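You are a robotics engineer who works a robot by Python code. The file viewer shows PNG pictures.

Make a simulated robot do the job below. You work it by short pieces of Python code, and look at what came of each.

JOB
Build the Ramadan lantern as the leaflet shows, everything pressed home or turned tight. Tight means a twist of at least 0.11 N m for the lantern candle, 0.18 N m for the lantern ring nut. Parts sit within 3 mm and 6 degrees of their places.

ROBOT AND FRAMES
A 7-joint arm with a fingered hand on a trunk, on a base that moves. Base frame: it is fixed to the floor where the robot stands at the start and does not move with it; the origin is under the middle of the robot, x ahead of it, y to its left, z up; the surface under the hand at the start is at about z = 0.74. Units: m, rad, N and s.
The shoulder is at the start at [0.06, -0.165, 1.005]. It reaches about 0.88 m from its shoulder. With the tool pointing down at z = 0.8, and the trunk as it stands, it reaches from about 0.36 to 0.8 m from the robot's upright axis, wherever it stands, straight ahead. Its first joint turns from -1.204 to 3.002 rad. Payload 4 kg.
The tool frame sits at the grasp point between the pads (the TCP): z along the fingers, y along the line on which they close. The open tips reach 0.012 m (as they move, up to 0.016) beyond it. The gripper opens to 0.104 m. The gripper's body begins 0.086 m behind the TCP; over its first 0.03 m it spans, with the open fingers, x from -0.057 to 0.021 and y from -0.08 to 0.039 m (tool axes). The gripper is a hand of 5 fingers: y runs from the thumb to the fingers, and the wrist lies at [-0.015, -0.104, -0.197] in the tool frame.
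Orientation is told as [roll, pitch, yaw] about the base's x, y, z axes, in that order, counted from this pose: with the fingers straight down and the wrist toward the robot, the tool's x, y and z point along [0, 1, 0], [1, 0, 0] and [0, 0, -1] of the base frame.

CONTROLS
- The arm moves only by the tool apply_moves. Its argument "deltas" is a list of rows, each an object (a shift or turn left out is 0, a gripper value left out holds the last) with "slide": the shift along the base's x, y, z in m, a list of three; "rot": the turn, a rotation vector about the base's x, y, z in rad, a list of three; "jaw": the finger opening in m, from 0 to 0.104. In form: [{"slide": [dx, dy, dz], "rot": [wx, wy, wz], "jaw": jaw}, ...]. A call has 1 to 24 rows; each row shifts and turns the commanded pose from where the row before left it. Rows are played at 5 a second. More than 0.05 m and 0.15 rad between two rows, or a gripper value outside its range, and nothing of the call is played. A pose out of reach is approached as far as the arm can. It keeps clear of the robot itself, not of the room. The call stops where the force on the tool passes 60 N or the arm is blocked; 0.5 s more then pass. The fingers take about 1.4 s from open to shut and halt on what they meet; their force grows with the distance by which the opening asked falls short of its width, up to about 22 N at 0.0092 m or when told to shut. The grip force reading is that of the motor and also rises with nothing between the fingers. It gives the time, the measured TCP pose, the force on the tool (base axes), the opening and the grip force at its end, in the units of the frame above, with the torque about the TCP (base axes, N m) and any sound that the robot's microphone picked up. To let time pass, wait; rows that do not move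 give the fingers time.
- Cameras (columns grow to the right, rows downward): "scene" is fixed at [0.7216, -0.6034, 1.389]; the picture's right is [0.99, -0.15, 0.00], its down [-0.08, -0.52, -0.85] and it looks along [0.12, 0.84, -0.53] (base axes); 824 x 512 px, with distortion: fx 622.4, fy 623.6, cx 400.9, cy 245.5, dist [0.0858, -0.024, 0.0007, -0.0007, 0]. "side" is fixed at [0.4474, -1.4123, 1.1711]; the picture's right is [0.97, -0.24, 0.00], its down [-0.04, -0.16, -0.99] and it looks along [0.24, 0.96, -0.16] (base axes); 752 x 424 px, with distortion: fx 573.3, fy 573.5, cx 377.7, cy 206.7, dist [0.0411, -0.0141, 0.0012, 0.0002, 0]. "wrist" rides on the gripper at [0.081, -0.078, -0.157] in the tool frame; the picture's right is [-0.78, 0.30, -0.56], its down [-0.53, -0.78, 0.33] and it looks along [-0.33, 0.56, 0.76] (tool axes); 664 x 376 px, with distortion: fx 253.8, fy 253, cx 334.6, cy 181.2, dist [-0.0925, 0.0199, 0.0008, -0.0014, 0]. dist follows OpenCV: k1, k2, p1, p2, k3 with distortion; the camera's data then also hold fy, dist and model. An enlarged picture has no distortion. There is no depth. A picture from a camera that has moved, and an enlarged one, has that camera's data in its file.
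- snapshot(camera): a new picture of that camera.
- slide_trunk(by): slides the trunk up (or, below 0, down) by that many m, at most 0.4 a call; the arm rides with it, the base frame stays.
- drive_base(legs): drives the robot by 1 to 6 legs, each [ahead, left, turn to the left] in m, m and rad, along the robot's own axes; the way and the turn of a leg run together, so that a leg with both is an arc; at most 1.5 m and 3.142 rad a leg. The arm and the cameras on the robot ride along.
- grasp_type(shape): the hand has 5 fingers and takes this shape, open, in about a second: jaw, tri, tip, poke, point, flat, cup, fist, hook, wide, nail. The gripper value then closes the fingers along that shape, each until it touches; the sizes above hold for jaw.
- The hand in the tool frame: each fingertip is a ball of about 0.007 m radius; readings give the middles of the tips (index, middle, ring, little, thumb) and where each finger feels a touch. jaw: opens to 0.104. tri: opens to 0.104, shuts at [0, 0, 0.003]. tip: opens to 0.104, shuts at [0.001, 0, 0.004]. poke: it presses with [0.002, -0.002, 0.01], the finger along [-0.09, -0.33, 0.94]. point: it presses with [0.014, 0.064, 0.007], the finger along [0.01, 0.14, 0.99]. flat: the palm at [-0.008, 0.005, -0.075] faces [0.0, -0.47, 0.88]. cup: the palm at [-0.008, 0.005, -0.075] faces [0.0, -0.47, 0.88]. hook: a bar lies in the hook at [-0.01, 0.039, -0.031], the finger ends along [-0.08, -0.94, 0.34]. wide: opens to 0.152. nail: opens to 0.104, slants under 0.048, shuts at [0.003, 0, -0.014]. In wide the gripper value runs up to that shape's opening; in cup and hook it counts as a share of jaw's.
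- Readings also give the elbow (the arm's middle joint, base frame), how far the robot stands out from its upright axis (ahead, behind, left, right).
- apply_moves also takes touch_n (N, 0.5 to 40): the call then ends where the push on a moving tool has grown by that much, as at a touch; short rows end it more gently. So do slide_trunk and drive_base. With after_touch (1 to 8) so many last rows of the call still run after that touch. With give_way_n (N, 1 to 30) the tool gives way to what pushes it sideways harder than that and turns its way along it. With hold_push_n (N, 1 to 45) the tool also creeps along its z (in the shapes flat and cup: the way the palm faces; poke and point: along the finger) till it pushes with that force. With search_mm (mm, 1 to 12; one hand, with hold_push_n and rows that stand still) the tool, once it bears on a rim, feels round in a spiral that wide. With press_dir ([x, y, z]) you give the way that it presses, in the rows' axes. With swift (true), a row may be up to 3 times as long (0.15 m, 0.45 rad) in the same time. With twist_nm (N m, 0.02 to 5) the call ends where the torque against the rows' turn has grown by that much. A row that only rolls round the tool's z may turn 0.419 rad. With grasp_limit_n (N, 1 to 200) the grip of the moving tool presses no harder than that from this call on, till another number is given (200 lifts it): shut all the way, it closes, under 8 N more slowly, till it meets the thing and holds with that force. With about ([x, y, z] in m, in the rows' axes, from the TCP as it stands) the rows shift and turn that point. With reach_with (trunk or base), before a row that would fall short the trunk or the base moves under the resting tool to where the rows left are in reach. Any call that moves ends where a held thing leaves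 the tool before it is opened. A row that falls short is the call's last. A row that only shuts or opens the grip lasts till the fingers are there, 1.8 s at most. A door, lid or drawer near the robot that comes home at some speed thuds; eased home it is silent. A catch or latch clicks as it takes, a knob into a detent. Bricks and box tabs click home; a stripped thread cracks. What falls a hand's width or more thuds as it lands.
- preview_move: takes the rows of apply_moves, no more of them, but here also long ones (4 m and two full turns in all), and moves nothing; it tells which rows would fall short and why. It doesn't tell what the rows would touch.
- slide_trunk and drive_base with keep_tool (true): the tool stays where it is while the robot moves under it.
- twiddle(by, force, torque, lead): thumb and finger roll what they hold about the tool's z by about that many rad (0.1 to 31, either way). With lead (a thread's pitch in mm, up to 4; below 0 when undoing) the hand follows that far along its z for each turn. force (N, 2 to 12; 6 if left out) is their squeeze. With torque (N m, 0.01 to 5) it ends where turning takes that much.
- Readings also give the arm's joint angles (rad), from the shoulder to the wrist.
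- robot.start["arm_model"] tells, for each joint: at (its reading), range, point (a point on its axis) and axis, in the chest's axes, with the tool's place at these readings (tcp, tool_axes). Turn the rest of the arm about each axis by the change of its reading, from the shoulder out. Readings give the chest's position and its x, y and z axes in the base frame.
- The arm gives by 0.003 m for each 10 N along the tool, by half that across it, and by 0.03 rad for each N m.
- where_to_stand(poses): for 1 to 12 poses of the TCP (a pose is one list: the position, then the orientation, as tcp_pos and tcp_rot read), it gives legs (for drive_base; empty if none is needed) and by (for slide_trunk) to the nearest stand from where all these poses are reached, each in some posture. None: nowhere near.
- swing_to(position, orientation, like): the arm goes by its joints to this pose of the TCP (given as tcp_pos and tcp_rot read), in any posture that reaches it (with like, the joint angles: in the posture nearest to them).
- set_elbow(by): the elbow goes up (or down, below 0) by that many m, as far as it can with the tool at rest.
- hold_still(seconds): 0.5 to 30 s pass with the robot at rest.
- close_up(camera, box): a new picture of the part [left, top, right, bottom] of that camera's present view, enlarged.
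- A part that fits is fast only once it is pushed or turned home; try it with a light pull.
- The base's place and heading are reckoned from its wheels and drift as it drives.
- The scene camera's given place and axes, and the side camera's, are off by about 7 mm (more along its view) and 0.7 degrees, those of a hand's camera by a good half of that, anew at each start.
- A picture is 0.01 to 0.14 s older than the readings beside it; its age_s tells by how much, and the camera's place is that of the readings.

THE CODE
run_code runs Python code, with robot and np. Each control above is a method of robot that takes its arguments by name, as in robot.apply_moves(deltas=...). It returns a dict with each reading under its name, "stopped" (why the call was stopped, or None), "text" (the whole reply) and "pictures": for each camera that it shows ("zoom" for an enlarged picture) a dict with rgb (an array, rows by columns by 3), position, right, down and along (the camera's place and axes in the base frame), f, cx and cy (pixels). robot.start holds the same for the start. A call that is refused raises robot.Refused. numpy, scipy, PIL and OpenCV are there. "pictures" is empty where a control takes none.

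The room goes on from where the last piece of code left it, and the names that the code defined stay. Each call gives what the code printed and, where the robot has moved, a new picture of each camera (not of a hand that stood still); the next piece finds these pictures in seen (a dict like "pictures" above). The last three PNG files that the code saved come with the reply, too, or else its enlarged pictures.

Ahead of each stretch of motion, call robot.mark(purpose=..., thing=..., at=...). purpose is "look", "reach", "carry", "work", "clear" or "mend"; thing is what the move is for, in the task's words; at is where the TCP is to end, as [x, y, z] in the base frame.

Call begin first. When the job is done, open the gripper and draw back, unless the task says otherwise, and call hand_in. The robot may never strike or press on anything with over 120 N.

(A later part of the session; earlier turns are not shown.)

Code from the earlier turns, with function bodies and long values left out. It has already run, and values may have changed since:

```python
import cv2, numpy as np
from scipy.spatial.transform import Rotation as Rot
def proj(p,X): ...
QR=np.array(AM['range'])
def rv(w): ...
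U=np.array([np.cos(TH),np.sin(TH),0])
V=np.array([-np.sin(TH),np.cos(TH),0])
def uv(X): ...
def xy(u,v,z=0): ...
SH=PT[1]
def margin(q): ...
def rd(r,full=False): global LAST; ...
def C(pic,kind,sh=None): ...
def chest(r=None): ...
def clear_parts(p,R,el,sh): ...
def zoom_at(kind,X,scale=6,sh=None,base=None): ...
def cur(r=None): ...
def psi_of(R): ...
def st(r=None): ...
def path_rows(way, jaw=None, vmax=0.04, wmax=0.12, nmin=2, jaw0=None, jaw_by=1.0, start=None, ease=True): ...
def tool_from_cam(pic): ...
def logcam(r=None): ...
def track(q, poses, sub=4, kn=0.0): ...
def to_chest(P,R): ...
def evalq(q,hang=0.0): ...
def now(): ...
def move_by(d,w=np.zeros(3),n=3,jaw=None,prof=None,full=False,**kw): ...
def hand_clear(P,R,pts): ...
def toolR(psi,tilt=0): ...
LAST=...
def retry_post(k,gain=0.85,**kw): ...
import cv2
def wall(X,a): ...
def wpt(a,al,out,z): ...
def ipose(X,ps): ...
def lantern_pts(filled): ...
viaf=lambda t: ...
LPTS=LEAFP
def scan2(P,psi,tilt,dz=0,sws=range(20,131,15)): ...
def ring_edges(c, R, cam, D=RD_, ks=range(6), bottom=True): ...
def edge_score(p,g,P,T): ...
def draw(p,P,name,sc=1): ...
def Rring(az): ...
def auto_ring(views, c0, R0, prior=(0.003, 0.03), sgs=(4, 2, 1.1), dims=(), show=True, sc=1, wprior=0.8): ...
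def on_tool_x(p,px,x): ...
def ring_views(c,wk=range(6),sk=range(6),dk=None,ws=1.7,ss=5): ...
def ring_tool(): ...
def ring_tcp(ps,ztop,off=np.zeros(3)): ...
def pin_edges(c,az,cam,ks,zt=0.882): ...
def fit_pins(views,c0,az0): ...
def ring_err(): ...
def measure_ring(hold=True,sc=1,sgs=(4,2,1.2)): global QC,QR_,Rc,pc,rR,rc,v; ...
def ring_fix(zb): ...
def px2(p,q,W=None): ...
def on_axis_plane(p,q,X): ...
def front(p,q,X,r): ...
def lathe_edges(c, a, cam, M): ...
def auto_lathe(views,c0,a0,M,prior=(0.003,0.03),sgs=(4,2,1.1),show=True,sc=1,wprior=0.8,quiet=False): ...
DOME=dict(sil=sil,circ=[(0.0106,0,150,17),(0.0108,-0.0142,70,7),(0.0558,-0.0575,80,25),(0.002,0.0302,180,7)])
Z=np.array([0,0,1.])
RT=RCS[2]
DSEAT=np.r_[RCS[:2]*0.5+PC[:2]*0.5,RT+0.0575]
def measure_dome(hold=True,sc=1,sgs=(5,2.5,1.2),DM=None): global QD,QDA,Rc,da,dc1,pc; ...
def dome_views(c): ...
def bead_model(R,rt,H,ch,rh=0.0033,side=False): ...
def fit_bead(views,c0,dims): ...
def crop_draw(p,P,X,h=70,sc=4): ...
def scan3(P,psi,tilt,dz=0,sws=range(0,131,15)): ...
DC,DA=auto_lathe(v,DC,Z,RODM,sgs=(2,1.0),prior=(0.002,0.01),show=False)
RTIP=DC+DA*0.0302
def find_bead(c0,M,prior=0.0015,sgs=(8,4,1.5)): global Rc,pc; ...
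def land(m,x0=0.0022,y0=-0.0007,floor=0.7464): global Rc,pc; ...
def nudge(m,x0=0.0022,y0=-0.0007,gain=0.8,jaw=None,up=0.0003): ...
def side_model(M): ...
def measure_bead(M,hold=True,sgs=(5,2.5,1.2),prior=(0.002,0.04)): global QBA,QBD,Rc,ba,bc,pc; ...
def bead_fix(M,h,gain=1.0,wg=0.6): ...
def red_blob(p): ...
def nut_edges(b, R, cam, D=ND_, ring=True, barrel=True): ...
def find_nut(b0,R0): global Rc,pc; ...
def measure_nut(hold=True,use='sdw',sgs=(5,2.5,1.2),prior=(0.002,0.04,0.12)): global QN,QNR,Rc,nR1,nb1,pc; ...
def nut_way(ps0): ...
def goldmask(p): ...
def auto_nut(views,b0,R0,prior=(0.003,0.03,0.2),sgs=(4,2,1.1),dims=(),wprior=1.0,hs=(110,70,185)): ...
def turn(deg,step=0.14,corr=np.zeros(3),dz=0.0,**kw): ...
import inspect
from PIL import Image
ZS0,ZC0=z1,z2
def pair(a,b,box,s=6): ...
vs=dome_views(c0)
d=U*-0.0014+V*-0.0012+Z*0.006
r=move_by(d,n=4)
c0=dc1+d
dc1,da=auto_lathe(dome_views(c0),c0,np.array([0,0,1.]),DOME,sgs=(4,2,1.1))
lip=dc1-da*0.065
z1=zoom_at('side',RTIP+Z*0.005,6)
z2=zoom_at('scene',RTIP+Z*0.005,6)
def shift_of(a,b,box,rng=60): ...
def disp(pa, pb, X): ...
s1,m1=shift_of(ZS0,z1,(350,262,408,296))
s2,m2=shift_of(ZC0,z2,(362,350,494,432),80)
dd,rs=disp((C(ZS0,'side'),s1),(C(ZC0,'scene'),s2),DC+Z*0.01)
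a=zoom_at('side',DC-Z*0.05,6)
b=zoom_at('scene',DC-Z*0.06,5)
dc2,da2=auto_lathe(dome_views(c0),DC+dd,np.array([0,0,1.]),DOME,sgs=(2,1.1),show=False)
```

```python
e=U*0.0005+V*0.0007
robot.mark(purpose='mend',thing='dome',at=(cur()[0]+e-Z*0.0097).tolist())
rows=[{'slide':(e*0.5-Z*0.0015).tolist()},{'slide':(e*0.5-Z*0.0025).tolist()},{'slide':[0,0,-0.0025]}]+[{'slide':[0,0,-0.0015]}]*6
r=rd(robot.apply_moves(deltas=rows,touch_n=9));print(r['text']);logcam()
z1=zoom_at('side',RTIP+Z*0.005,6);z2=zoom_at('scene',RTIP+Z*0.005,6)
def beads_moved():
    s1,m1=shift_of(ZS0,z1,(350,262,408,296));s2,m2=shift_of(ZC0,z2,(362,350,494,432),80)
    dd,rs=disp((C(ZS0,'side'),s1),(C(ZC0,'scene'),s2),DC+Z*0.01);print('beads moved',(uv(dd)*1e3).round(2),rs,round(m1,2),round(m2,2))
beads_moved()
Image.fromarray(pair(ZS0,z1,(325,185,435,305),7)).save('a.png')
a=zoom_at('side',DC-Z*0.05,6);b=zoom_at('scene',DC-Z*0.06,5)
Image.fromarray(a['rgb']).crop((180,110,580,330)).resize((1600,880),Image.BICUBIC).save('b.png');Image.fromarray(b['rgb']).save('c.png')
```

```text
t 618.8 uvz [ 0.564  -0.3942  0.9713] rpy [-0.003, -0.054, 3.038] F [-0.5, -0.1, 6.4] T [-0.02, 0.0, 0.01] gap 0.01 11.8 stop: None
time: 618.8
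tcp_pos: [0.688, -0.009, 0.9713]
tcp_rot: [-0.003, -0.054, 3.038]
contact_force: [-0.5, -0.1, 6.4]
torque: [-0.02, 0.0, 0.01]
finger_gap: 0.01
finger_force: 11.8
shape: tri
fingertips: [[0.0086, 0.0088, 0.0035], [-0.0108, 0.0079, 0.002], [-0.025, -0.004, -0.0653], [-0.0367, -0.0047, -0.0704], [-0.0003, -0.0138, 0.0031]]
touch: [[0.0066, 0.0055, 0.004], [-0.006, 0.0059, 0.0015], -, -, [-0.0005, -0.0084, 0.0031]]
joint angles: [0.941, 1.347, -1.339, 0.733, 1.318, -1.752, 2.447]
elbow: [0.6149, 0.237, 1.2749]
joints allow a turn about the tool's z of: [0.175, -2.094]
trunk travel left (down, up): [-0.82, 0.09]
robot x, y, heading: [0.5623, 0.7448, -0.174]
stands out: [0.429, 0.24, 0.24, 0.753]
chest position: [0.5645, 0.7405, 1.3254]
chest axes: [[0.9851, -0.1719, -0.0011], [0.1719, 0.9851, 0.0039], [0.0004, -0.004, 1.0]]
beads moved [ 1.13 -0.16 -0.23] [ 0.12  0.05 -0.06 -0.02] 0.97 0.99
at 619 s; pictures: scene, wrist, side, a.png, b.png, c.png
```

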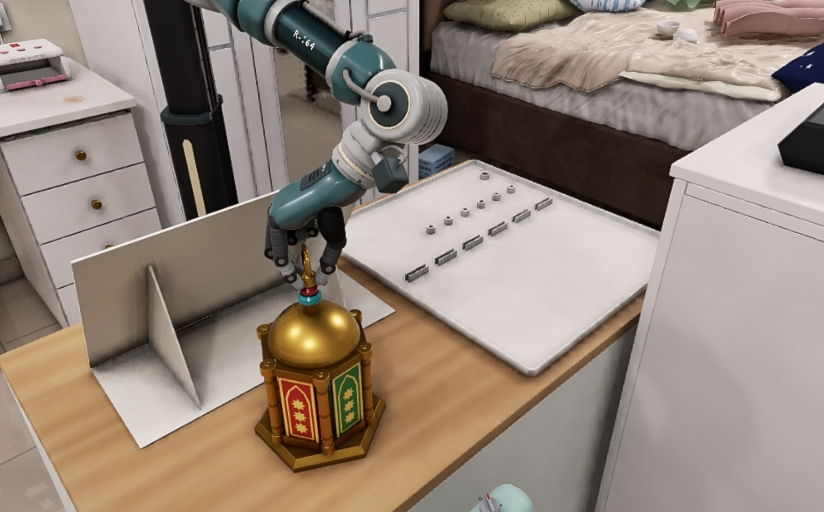

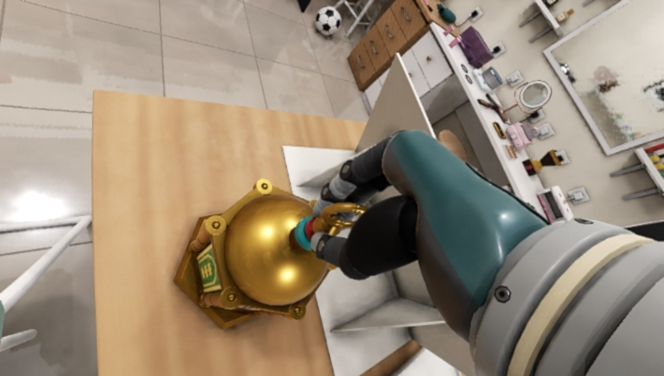

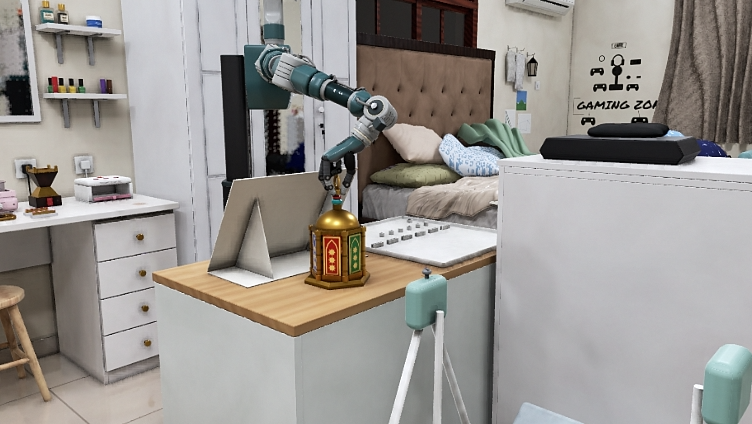

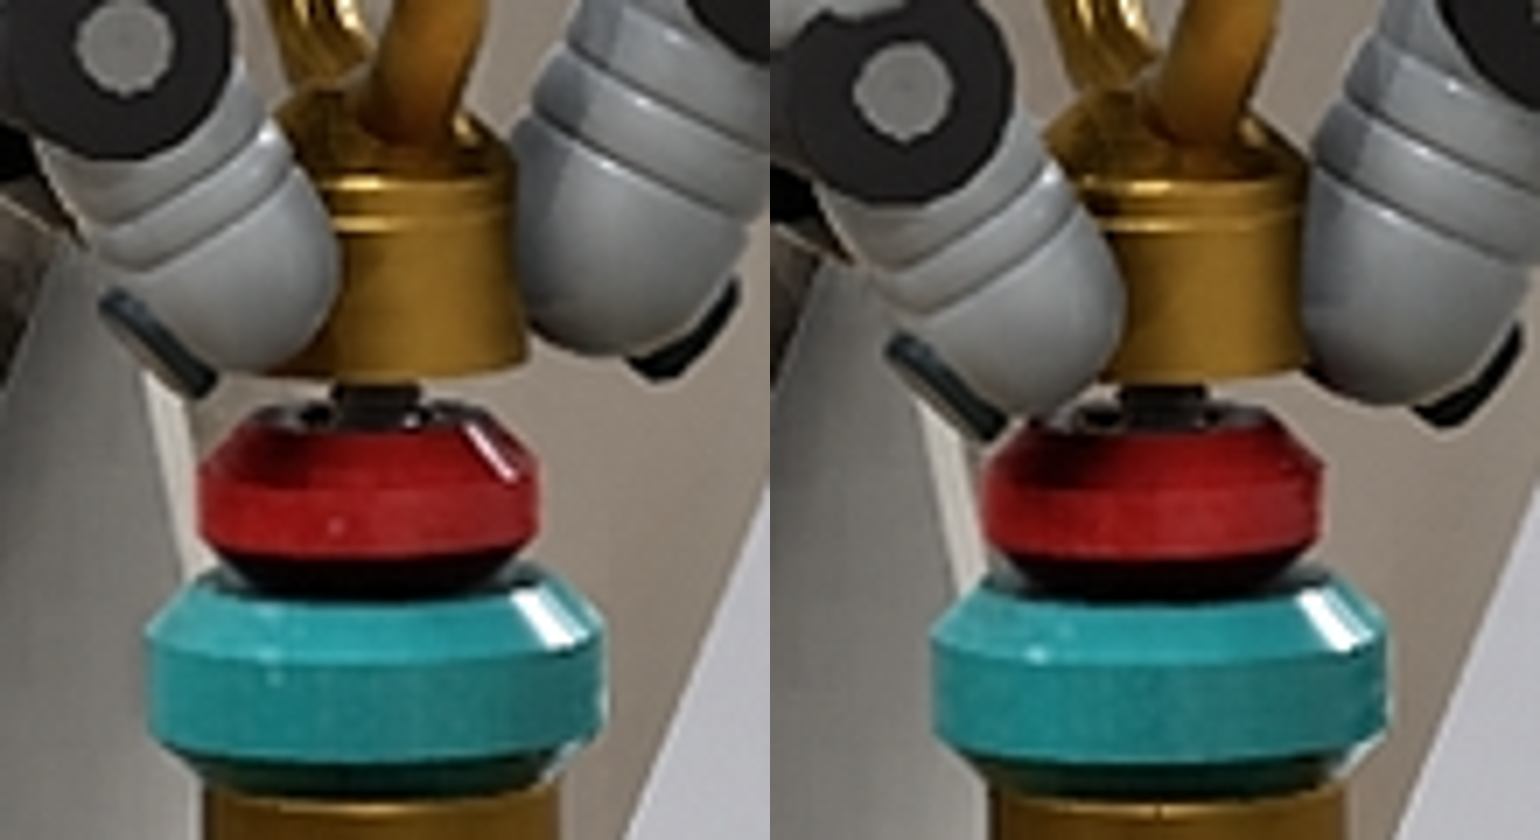

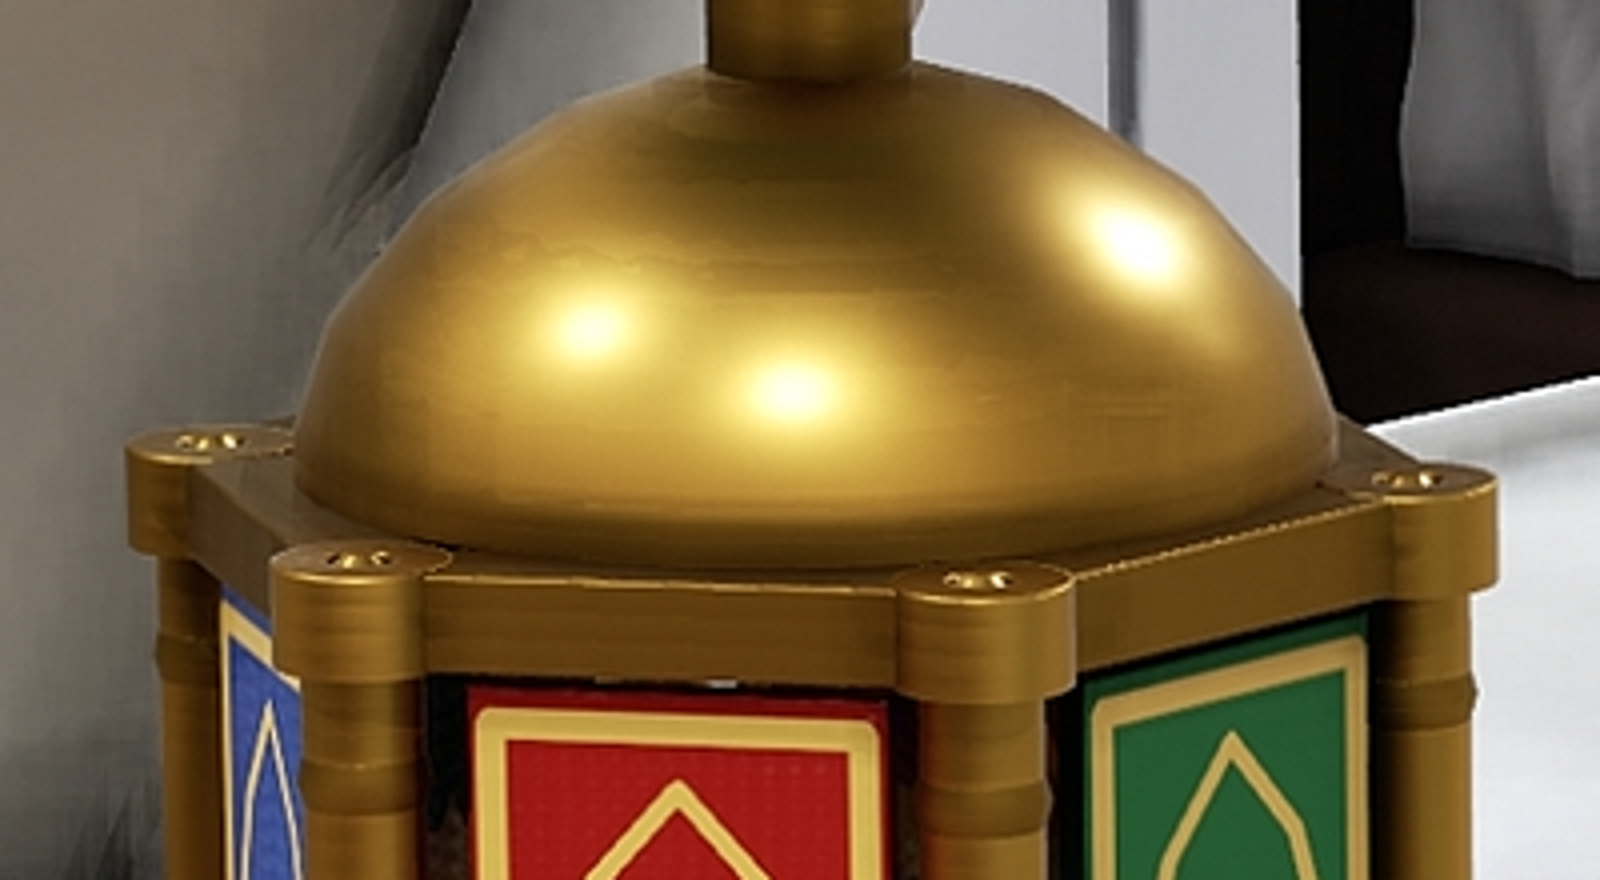

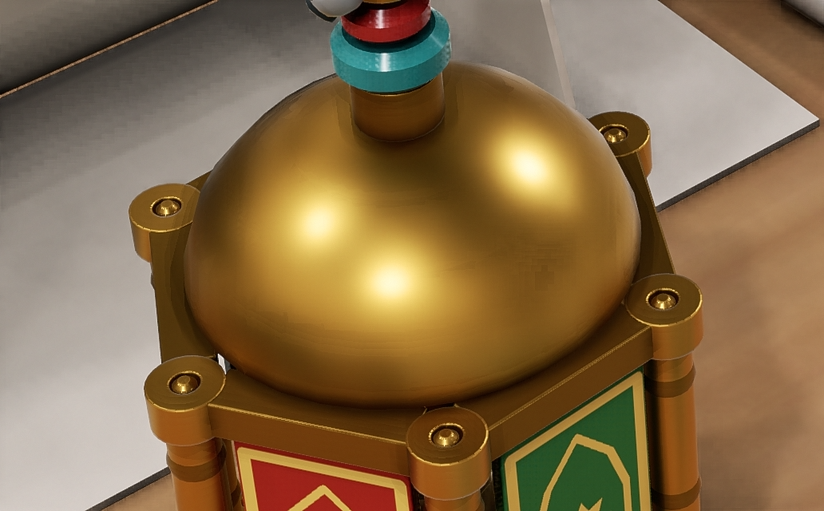

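```python
import linecache
fn=measure_dome.__code__.co_filename;print(fn, turn.__code__.co_filename, measure_ring.__code__.co_filename)
import re as _re
pre=_re.sub(r'\d+.*$','',fn)
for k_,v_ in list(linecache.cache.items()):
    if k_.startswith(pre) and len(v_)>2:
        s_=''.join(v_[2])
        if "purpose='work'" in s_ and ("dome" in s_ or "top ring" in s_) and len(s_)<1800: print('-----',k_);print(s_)
```

```text
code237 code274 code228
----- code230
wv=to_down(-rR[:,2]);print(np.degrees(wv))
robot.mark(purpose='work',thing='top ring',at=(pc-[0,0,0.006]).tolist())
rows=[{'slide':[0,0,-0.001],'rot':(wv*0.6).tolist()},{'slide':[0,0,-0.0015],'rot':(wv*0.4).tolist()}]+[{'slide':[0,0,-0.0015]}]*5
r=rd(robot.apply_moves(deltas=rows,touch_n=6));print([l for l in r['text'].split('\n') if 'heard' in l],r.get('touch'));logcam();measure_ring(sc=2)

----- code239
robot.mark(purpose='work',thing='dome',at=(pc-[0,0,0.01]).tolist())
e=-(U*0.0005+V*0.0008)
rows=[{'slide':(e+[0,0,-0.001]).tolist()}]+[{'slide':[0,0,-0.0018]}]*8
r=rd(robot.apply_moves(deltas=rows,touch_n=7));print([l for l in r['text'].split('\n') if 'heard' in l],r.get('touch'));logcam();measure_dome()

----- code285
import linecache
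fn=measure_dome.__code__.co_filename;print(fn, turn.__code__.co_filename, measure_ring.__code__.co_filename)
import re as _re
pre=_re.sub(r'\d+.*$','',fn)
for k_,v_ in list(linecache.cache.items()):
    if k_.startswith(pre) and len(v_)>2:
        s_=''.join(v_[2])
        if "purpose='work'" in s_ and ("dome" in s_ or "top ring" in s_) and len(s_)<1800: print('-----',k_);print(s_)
at 619 s; pictures: none, as the robot has not moved
```

```python
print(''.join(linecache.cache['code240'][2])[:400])
e=U*-0.0007
robot.mark(purpose='mend',thing='dome',at=(cur()[0]+e-Z*0.002).tolist())
rows=[{'slide':e.tolist(),'jaw':0.0}]+[{'slide':[0,0,-0.0012]}]*3
r=rd(robot.apply_moves(deltas=rows,touch_n=6,grasp_limit_n=20));print(r['text']);logcam()
z1=zoom_at('side',RTIP+Z*0.005,6);z2=zoom_at('scene',RTIP+Z*0.005,6)
beads_moved()
Image.fromarray(pair(ZS0,z1,(325,185,435,305),7)).save('a.png');Image.fromarray(pair(ZC0,z2,(330,220,510,400),4)).save('c.png')
```

```text
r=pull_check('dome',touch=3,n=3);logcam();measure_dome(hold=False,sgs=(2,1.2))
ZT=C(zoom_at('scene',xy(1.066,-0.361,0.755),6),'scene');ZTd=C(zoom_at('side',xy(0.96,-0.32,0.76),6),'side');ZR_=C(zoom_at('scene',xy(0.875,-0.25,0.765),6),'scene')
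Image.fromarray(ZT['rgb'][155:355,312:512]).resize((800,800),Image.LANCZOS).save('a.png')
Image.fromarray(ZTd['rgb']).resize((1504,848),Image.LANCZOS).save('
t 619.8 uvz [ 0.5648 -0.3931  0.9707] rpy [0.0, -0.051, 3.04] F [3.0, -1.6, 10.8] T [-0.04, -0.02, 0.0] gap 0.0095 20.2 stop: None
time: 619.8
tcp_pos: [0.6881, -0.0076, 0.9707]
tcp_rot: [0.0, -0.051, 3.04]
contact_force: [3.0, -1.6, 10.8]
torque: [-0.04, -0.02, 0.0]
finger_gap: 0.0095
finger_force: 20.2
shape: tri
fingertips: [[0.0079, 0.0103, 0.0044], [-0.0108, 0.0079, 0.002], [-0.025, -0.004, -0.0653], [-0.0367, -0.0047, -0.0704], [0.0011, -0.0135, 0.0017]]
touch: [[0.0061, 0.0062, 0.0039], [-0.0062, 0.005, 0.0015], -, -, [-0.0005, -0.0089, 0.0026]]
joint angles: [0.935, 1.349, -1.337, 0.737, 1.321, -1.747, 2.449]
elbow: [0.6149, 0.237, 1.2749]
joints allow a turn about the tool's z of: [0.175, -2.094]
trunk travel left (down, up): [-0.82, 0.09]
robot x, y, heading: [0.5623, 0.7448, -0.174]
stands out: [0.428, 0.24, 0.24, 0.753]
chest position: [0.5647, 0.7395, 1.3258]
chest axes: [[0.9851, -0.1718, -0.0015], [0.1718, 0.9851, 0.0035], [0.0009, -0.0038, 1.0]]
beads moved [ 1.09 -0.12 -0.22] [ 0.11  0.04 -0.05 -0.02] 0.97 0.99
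at 620 s; pictures: scene, wrist, side, a.png, c.png
```

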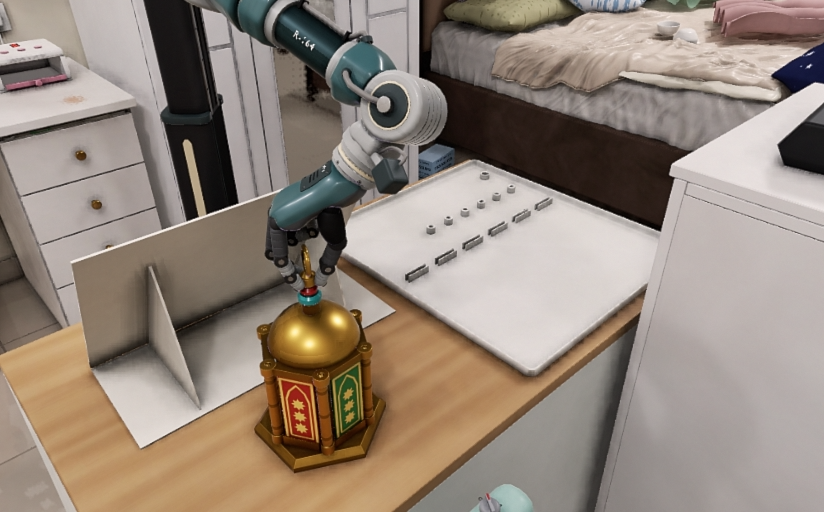

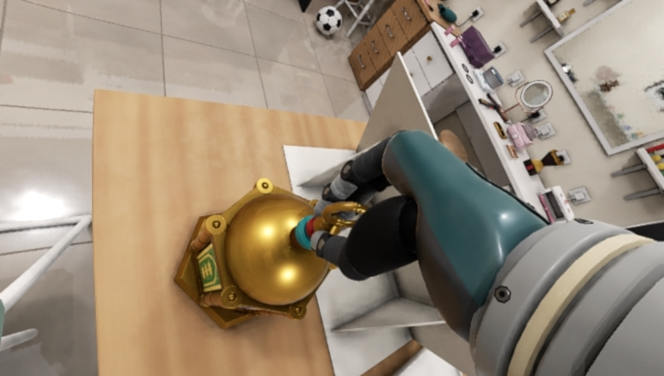

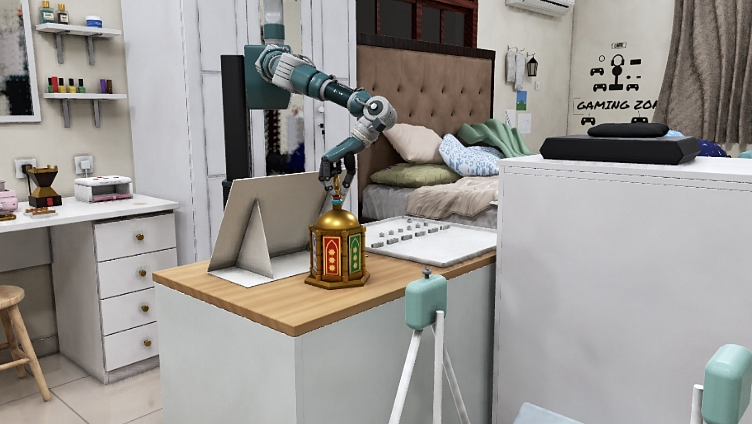

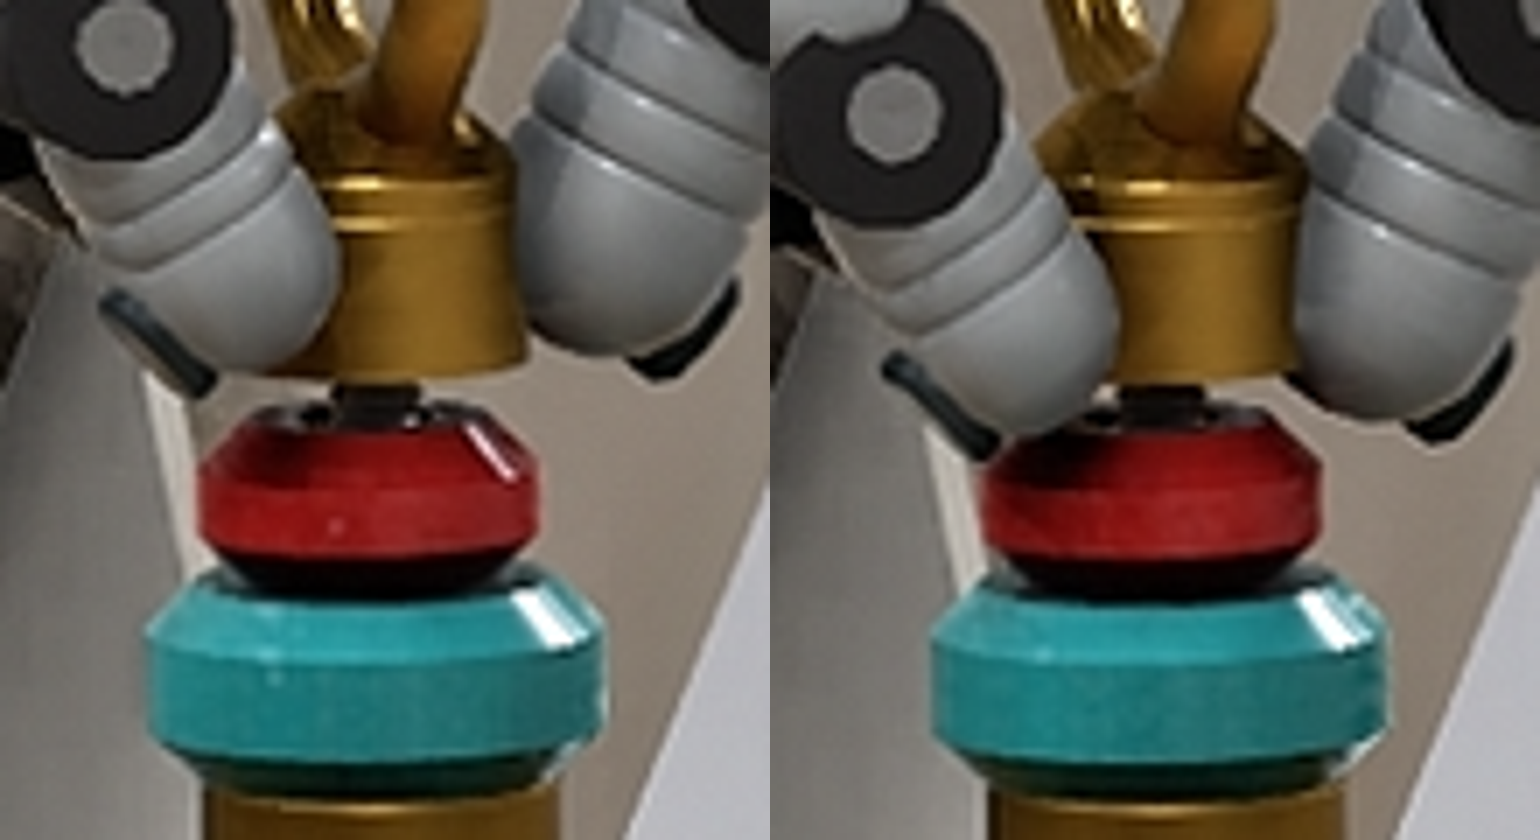

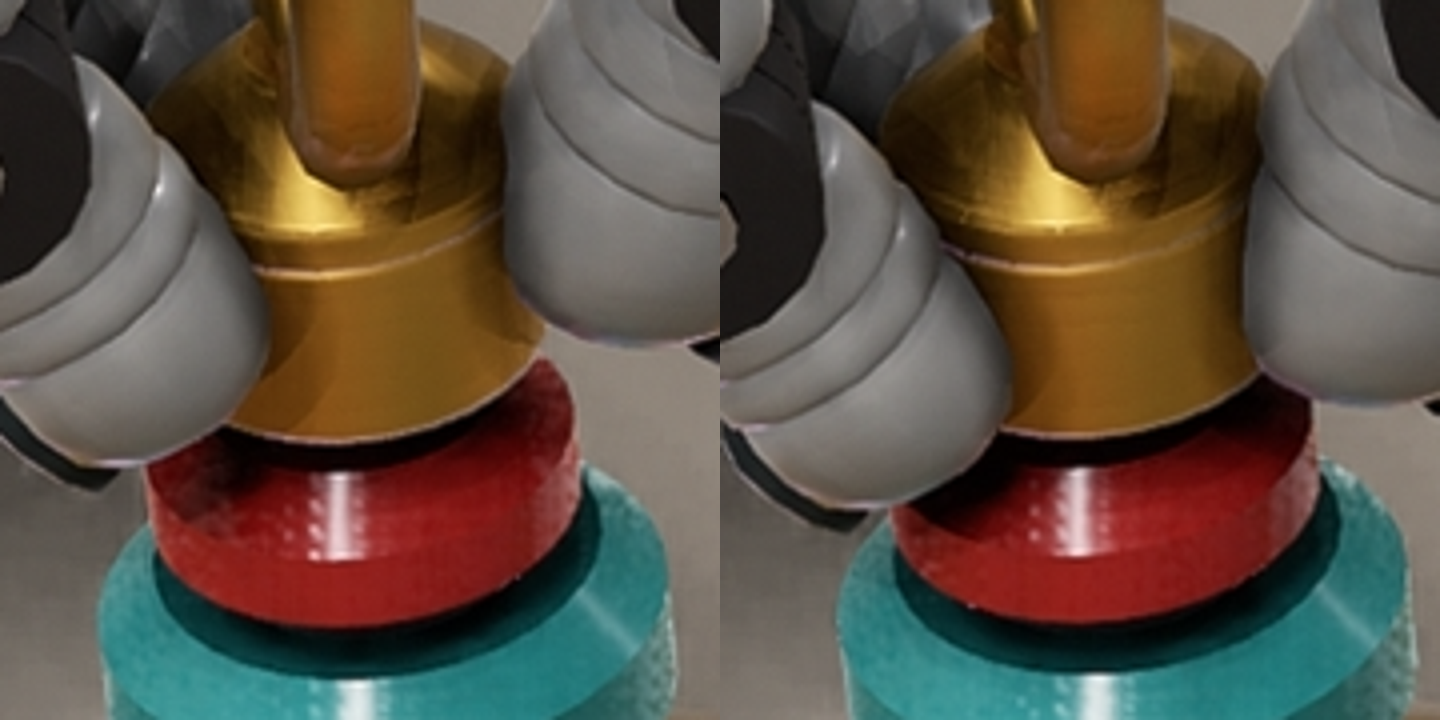

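```python
e=U*0.0003+V*-0.0009
robot.mark(purpose='mend',thing='dome',at=(cur()[0]+e-Z*0.002).tolist())
rows=[{'slide':(e*0.5-Z*0.0012).tolist()}]*2+[{'slide':[0,0,-0.0012]}]*2
r=rd(robot.apply_moves(deltas=rows,touch_n=6));print(r['text']);logcam()
z1=zoom_at('side',RTIP+Z*0.005,6);z2=zoom_at('scene',RTIP+Z*0.005,6)
beads_moved()
Image.fromarray(pair(ZS0,z1,(325,185,435,305),7)).save('a.png');Image.fromarray(pair(ZC0,z2,(330,220,510,400),4)).save('c.png')
```

```text
t 621.2 uvz [ 0.5631 -0.3932  0.9699] rpy [-0.005, -0.057, 3.039] F [-1.5, 1.6, 5.9] T [0.01, 0.04, -0.05] gap 0.0088 19.8 stop: stopped in row 4: the force on the tool changed by as much as was asked; the commanded pose now lies on the row's line, as far along as the tool got
time: 621.2
tcp_pos: [0.6868, -0.0087, 0.9699]
tcp_rot: [-0.005, -0.057, 3.039]
contact_force: [-1.5, 1.6, 5.9]
torque: [0.01, 0.04, -0.05]
finger_gap: 0.0088
finger_force: 19.8
shape: tri
fingertips: [[0.0079, 0.0103, 0.0044], [-0.0108, 0.0079, 0.002], [-0.025, -0.004, -0.0653], [-0.0367, -0.0047, -0.0704], [-0.0003, -0.0134, 0.0018]]
touch: [[0.0056, 0.0071, 0.0042], [-0.0068, 0.0062, 0.0023], -, -, [0.0002, -0.0082, 0.0026]]
joint angles: [0.939, 1.335, -1.333, 0.712, 1.312, -1.751, 2.436]
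elbow: [0.6165, 0.2352, 1.2729]
joints allow a turn about the tool's z of: [0.175, -2.094]
trunk travel left (down, up): [-0.82, 0.09]
robot x, y, heading: [0.5622, 0.7449, -0.174]
stands out: [0.429, 0.24, 0.24, 0.754]
chest position: [0.564, 0.7411, 1.3249]
chest axes: [[0.985, -0.1726, -0.0007], [0.1726, 0.985, 0.0037], [0.0001, -0.0038, 1.0]]
heard: snap
stopped in row 4: the force on the tool changed by as much as was asked; the commanded pose now lies on the row's line, as far along as the tool got
beads moved [-0.08 -0.07  0.01] [-0.03 -0.01  0.01  0.  ] 0.99 0.98
at 621 s; pictures: scene, wrist, side, a.png, c.png
```

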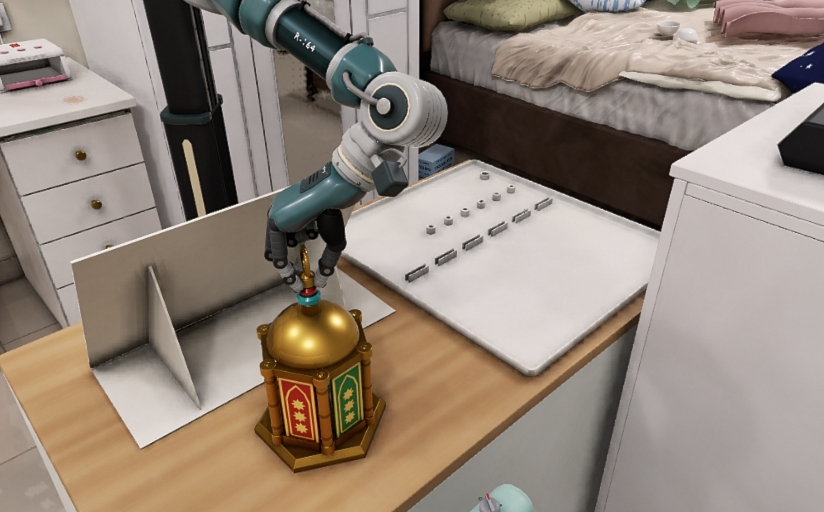

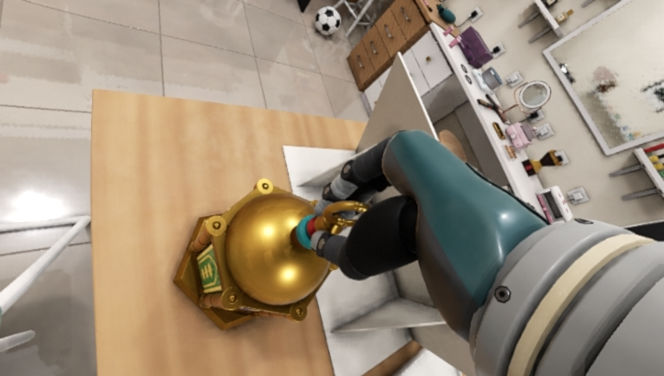

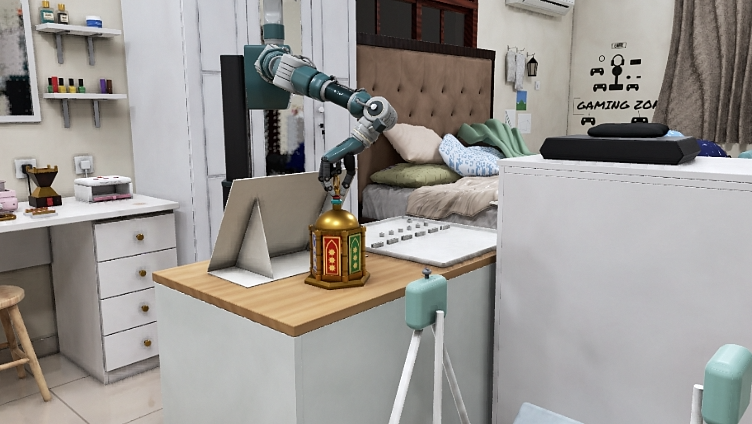

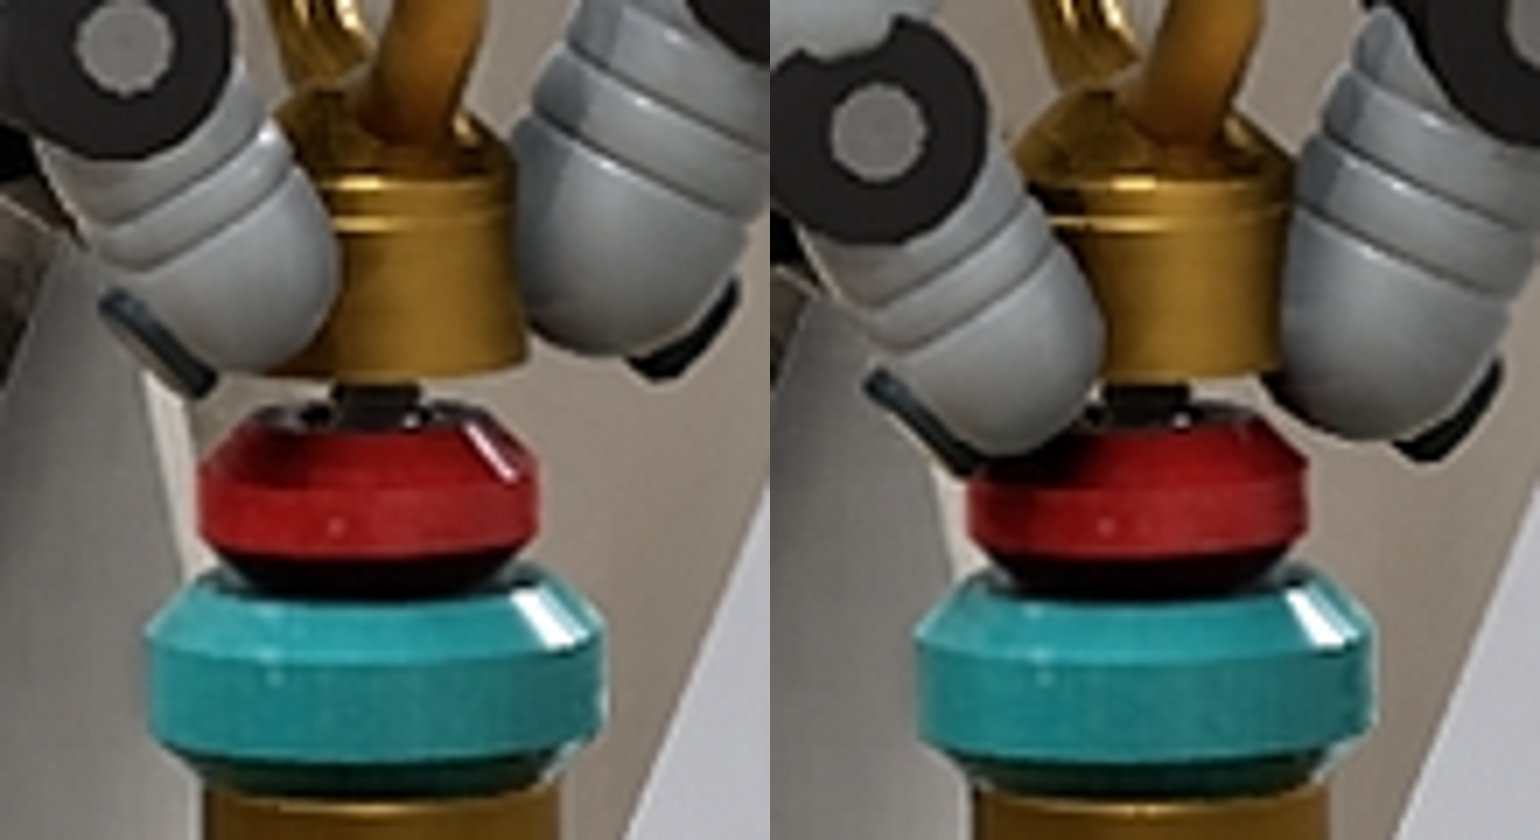

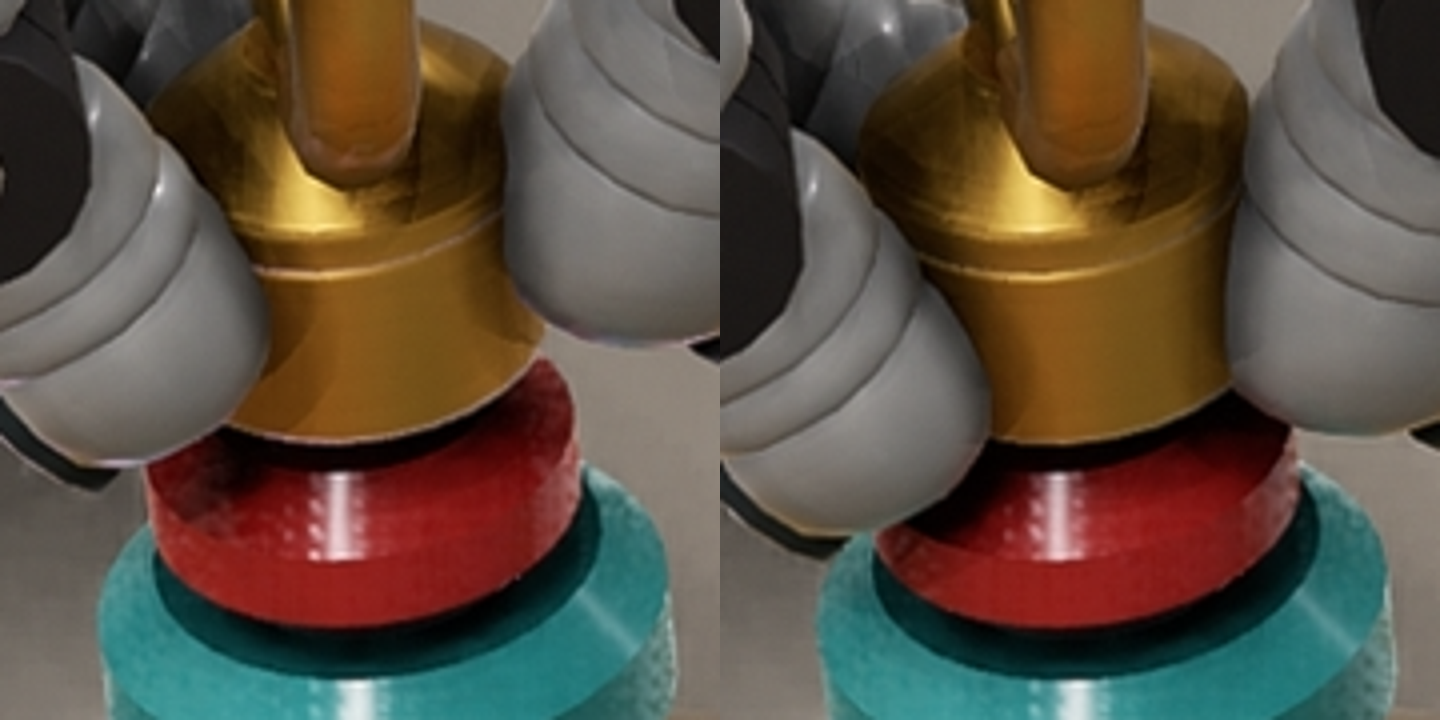

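```python
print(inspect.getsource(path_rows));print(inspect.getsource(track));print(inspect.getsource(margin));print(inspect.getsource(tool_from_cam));print(QR)
Cp,Cr=chest();p,R=cur();p=xy(0.5648,-0.394,0.976)
for rng in (np.arange(-220,-15,8.),np.arange(-220,-250,-5.)):
    Q=track(np.array(LAST['joint angles']),[to_chest(p,toolR(a)) for a in rng])
    for a,q in zip(rng,Q):
        e=evalq(q);cl=min(min(clear_parts(e[0],e[1],e[2],Cp+Cr@SH).values()),hand_clear(e[0],e[1],LPTS))
        print(a,q.round(2),'marg %.2f'%margin(q),'clear %.3f'%cl,'err %.4f'%np.linalg.norm(e[0]-p),'sw %.0f'%e[5])
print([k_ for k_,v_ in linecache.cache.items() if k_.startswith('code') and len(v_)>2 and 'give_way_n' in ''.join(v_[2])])
```

```text
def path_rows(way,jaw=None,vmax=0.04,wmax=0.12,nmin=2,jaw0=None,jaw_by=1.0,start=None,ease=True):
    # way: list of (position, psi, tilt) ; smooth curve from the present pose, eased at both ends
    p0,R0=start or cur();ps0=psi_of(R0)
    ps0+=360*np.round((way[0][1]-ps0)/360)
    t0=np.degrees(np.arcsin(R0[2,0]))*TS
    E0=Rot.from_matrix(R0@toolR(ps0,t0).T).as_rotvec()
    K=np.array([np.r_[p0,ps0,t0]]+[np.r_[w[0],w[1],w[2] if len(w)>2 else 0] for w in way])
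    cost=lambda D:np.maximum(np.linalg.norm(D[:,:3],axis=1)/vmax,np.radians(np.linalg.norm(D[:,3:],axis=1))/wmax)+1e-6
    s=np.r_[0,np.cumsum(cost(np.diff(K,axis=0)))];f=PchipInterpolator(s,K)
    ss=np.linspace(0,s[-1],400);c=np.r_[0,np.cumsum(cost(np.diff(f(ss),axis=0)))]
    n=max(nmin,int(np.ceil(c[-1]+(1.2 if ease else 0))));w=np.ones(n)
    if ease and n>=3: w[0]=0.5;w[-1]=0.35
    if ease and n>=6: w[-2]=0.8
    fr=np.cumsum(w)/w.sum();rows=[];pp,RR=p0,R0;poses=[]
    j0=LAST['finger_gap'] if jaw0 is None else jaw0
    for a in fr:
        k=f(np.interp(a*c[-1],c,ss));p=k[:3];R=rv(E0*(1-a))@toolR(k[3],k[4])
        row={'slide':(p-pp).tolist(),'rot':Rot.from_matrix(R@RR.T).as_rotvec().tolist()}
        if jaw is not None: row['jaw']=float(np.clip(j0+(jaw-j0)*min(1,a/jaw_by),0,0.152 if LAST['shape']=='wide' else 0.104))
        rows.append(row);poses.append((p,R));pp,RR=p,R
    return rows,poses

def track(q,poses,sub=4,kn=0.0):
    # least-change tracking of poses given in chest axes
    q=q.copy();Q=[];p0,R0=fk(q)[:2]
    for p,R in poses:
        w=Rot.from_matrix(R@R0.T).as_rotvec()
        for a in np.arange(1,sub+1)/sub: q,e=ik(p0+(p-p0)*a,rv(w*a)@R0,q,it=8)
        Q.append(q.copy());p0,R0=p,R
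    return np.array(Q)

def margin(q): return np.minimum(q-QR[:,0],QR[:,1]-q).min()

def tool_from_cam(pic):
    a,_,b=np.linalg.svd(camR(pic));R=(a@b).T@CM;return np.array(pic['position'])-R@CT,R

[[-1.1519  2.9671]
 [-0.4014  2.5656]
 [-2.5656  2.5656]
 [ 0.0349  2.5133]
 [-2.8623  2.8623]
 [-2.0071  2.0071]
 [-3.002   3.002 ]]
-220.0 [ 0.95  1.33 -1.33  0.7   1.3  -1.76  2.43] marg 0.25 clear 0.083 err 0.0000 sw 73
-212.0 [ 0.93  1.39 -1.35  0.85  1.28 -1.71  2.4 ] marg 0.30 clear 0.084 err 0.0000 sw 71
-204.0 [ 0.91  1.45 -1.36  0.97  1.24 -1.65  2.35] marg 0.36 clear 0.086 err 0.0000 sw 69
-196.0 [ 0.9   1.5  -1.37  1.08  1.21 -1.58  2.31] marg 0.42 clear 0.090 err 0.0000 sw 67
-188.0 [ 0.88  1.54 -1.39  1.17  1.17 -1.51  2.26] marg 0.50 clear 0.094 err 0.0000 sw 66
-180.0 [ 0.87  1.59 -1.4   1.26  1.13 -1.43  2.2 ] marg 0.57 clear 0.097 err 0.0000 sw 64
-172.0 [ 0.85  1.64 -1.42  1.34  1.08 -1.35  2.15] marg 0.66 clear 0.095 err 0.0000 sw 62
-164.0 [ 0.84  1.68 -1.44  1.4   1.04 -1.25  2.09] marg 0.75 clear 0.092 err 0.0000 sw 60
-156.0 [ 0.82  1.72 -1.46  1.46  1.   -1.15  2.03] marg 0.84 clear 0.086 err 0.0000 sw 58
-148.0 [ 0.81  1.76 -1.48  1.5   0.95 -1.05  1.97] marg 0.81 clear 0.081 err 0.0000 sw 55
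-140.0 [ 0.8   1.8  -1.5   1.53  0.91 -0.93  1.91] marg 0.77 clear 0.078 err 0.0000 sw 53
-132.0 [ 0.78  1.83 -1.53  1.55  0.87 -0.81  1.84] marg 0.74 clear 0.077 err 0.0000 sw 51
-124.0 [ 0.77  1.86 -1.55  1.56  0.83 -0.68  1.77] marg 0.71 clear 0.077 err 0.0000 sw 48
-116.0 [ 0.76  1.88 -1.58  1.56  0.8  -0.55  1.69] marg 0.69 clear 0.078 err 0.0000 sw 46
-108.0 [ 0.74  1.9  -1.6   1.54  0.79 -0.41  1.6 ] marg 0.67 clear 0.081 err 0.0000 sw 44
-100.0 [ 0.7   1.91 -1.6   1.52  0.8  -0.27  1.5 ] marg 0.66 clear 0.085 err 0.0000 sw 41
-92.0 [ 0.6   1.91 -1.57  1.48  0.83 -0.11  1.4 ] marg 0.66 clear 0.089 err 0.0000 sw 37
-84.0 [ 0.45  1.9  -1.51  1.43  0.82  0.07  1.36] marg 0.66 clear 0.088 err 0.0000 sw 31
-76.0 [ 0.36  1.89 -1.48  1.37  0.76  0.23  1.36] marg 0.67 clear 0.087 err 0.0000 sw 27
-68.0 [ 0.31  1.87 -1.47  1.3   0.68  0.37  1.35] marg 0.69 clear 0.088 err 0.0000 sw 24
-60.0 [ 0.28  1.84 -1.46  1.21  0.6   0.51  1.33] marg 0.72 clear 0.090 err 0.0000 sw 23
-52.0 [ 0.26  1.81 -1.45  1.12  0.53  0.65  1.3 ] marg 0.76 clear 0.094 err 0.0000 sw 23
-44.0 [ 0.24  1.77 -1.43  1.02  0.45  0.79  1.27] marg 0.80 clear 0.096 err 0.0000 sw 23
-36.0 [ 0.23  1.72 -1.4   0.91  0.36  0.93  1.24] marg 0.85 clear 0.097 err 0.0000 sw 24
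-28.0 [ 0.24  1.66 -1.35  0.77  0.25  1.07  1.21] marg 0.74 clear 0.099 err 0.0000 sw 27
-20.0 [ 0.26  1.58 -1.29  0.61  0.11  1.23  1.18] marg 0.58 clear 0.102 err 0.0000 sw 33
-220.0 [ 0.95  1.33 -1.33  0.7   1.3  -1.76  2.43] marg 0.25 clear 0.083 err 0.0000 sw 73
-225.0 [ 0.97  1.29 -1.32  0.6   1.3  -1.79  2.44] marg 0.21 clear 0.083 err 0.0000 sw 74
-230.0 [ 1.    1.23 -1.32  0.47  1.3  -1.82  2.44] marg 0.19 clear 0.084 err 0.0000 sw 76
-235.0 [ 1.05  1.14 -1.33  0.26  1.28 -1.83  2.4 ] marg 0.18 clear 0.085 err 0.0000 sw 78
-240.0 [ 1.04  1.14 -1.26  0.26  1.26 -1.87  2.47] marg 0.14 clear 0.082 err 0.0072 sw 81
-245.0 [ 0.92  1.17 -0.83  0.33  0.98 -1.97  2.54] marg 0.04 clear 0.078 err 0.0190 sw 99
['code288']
at 621 s; pictures: none, as the robot has not moved
```

```python
NAX=xy(0.5648,-0.394,0)   # TCP reading when the grip is centred on the nut
def back_rows(psi1,z1_,jaw=0.052,jaw_end=None,wmax=0.2,off=np.zeros(3),lift=(0.3,0.6,0.85)):
    p0,R0=cur();ps0=psi_of(R0);ps0-=360*(ps0>0);E0=Rot.from_matrix(R0@toolR(ps0).T).as_rotvec();tot=np.radians(psi1-ps0)
    w=np.r_[0,0.12,0.35,0.7,np.ones(int(np.ceil(tot/wmax-2.6))),0.8,0.45,0.2];fr=np.cumsum(w)/w.sum()
    p1=np.r_[NAX[:2],z1_]+off;rows=[];poses=[];pp,RR=p0,R0
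    for i,a in enumerate(fr):
        p=p0+(p1-p0)*a;p[2]=p0[2]+(p1[2]-p0[2])*(lift[i] if i<len(lift) else 1);R=rv(E0*(1-a))@toolR(ps0+(psi1-ps0)*a)
        rows.append({'slide':(p-pp).tolist(),'rot':Rot.from_matrix(R@RR.T).as_rotvec().tolist(),'jaw':jaw_end if (jaw_end and i>=len(fr)-2) else jaw});poses.append((p,R));pp,RR=p,R
    return rows,poses
print('cur',uv(cur()[0]),'now',uv(now()[0]))
rows,poses=back_rows(-33,0.978);print(len(rows),max(np.linalg.norm(x['rot']) for x in rows))
robot.mark(purpose='reach',thing='lantern ring nut',at=poses[-1][0].tolist())
r=rd(robot.apply_moves(deltas=rows,swift=True));st();print([l for l in r['text'].split('\n') if 'heard' in l or 'reach' in l or 'allow' in l],r['fingertips'],r.get('touch'));logcam()
print('now',uv(now()[0]))
z1=zoom_at('side',RTIP+Z*0.005,6);z2=zoom_at('scene',RTIP+Z*0.005,6);beads_moved()
measure_nut(hold=False)
Image.fromarray(pair(ZS0,z1,(325,185,435,305),7)).save('b.png')
```

```text
cur [ 0.5631 -0.3932  0.9699] now [ 0.5637 -0.3948  0.9703]
21 0.19647470591998253
t 625.9 uvz [ 0.5647 -0.3943  0.9771] rpy [0.007, -0.045, 0.02] F [-0.7, -0.1, -0.3] T [0.03, 0.03, 0.01] gap 0.0521 0.0 stop: None
   psi -33.1 sw 23 q [ 0.133  1.719 -1.318  0.888  0.367  0.976  1.211] elbow [ 0.5753 -0.1038  1.357 ] chest z 1.3257 leaflet cam 0.101
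["joints allow a turn about the tool's z of: [3.665, -0.349]"] [[0.0093, 0.0335, 0.0041], [-0.0093, 0.0322, 0.0047], [-0.0248, -0.0074, -0.0563], [-0.0358, -0.0076, -0.062], [0.0005, -0.0343, 0.0028]] None
now [ 0.5654 -0.3942  0.9764]
beads moved [-0.09 -0.07  0.01] [-0.16 -0.06  0.07  0.03] 0.94 0.98
nut underside [ 0.5618 -0.3943  0.9638] az -114.9 lean uv [1.3 1.2] match [0.66, 0.73, 0.63] wrist off [1.  0.5 0. ]
   in tool [-0.0021 -0.0036  0.0124] axis [ 0.0354  0.0509 -0.9981] yaw 171.7 | underside - rod tip mm [-0.5 -0.5 -4.7]
at 626 s; pictures: scene, wrist, side, a.png, b.png
```

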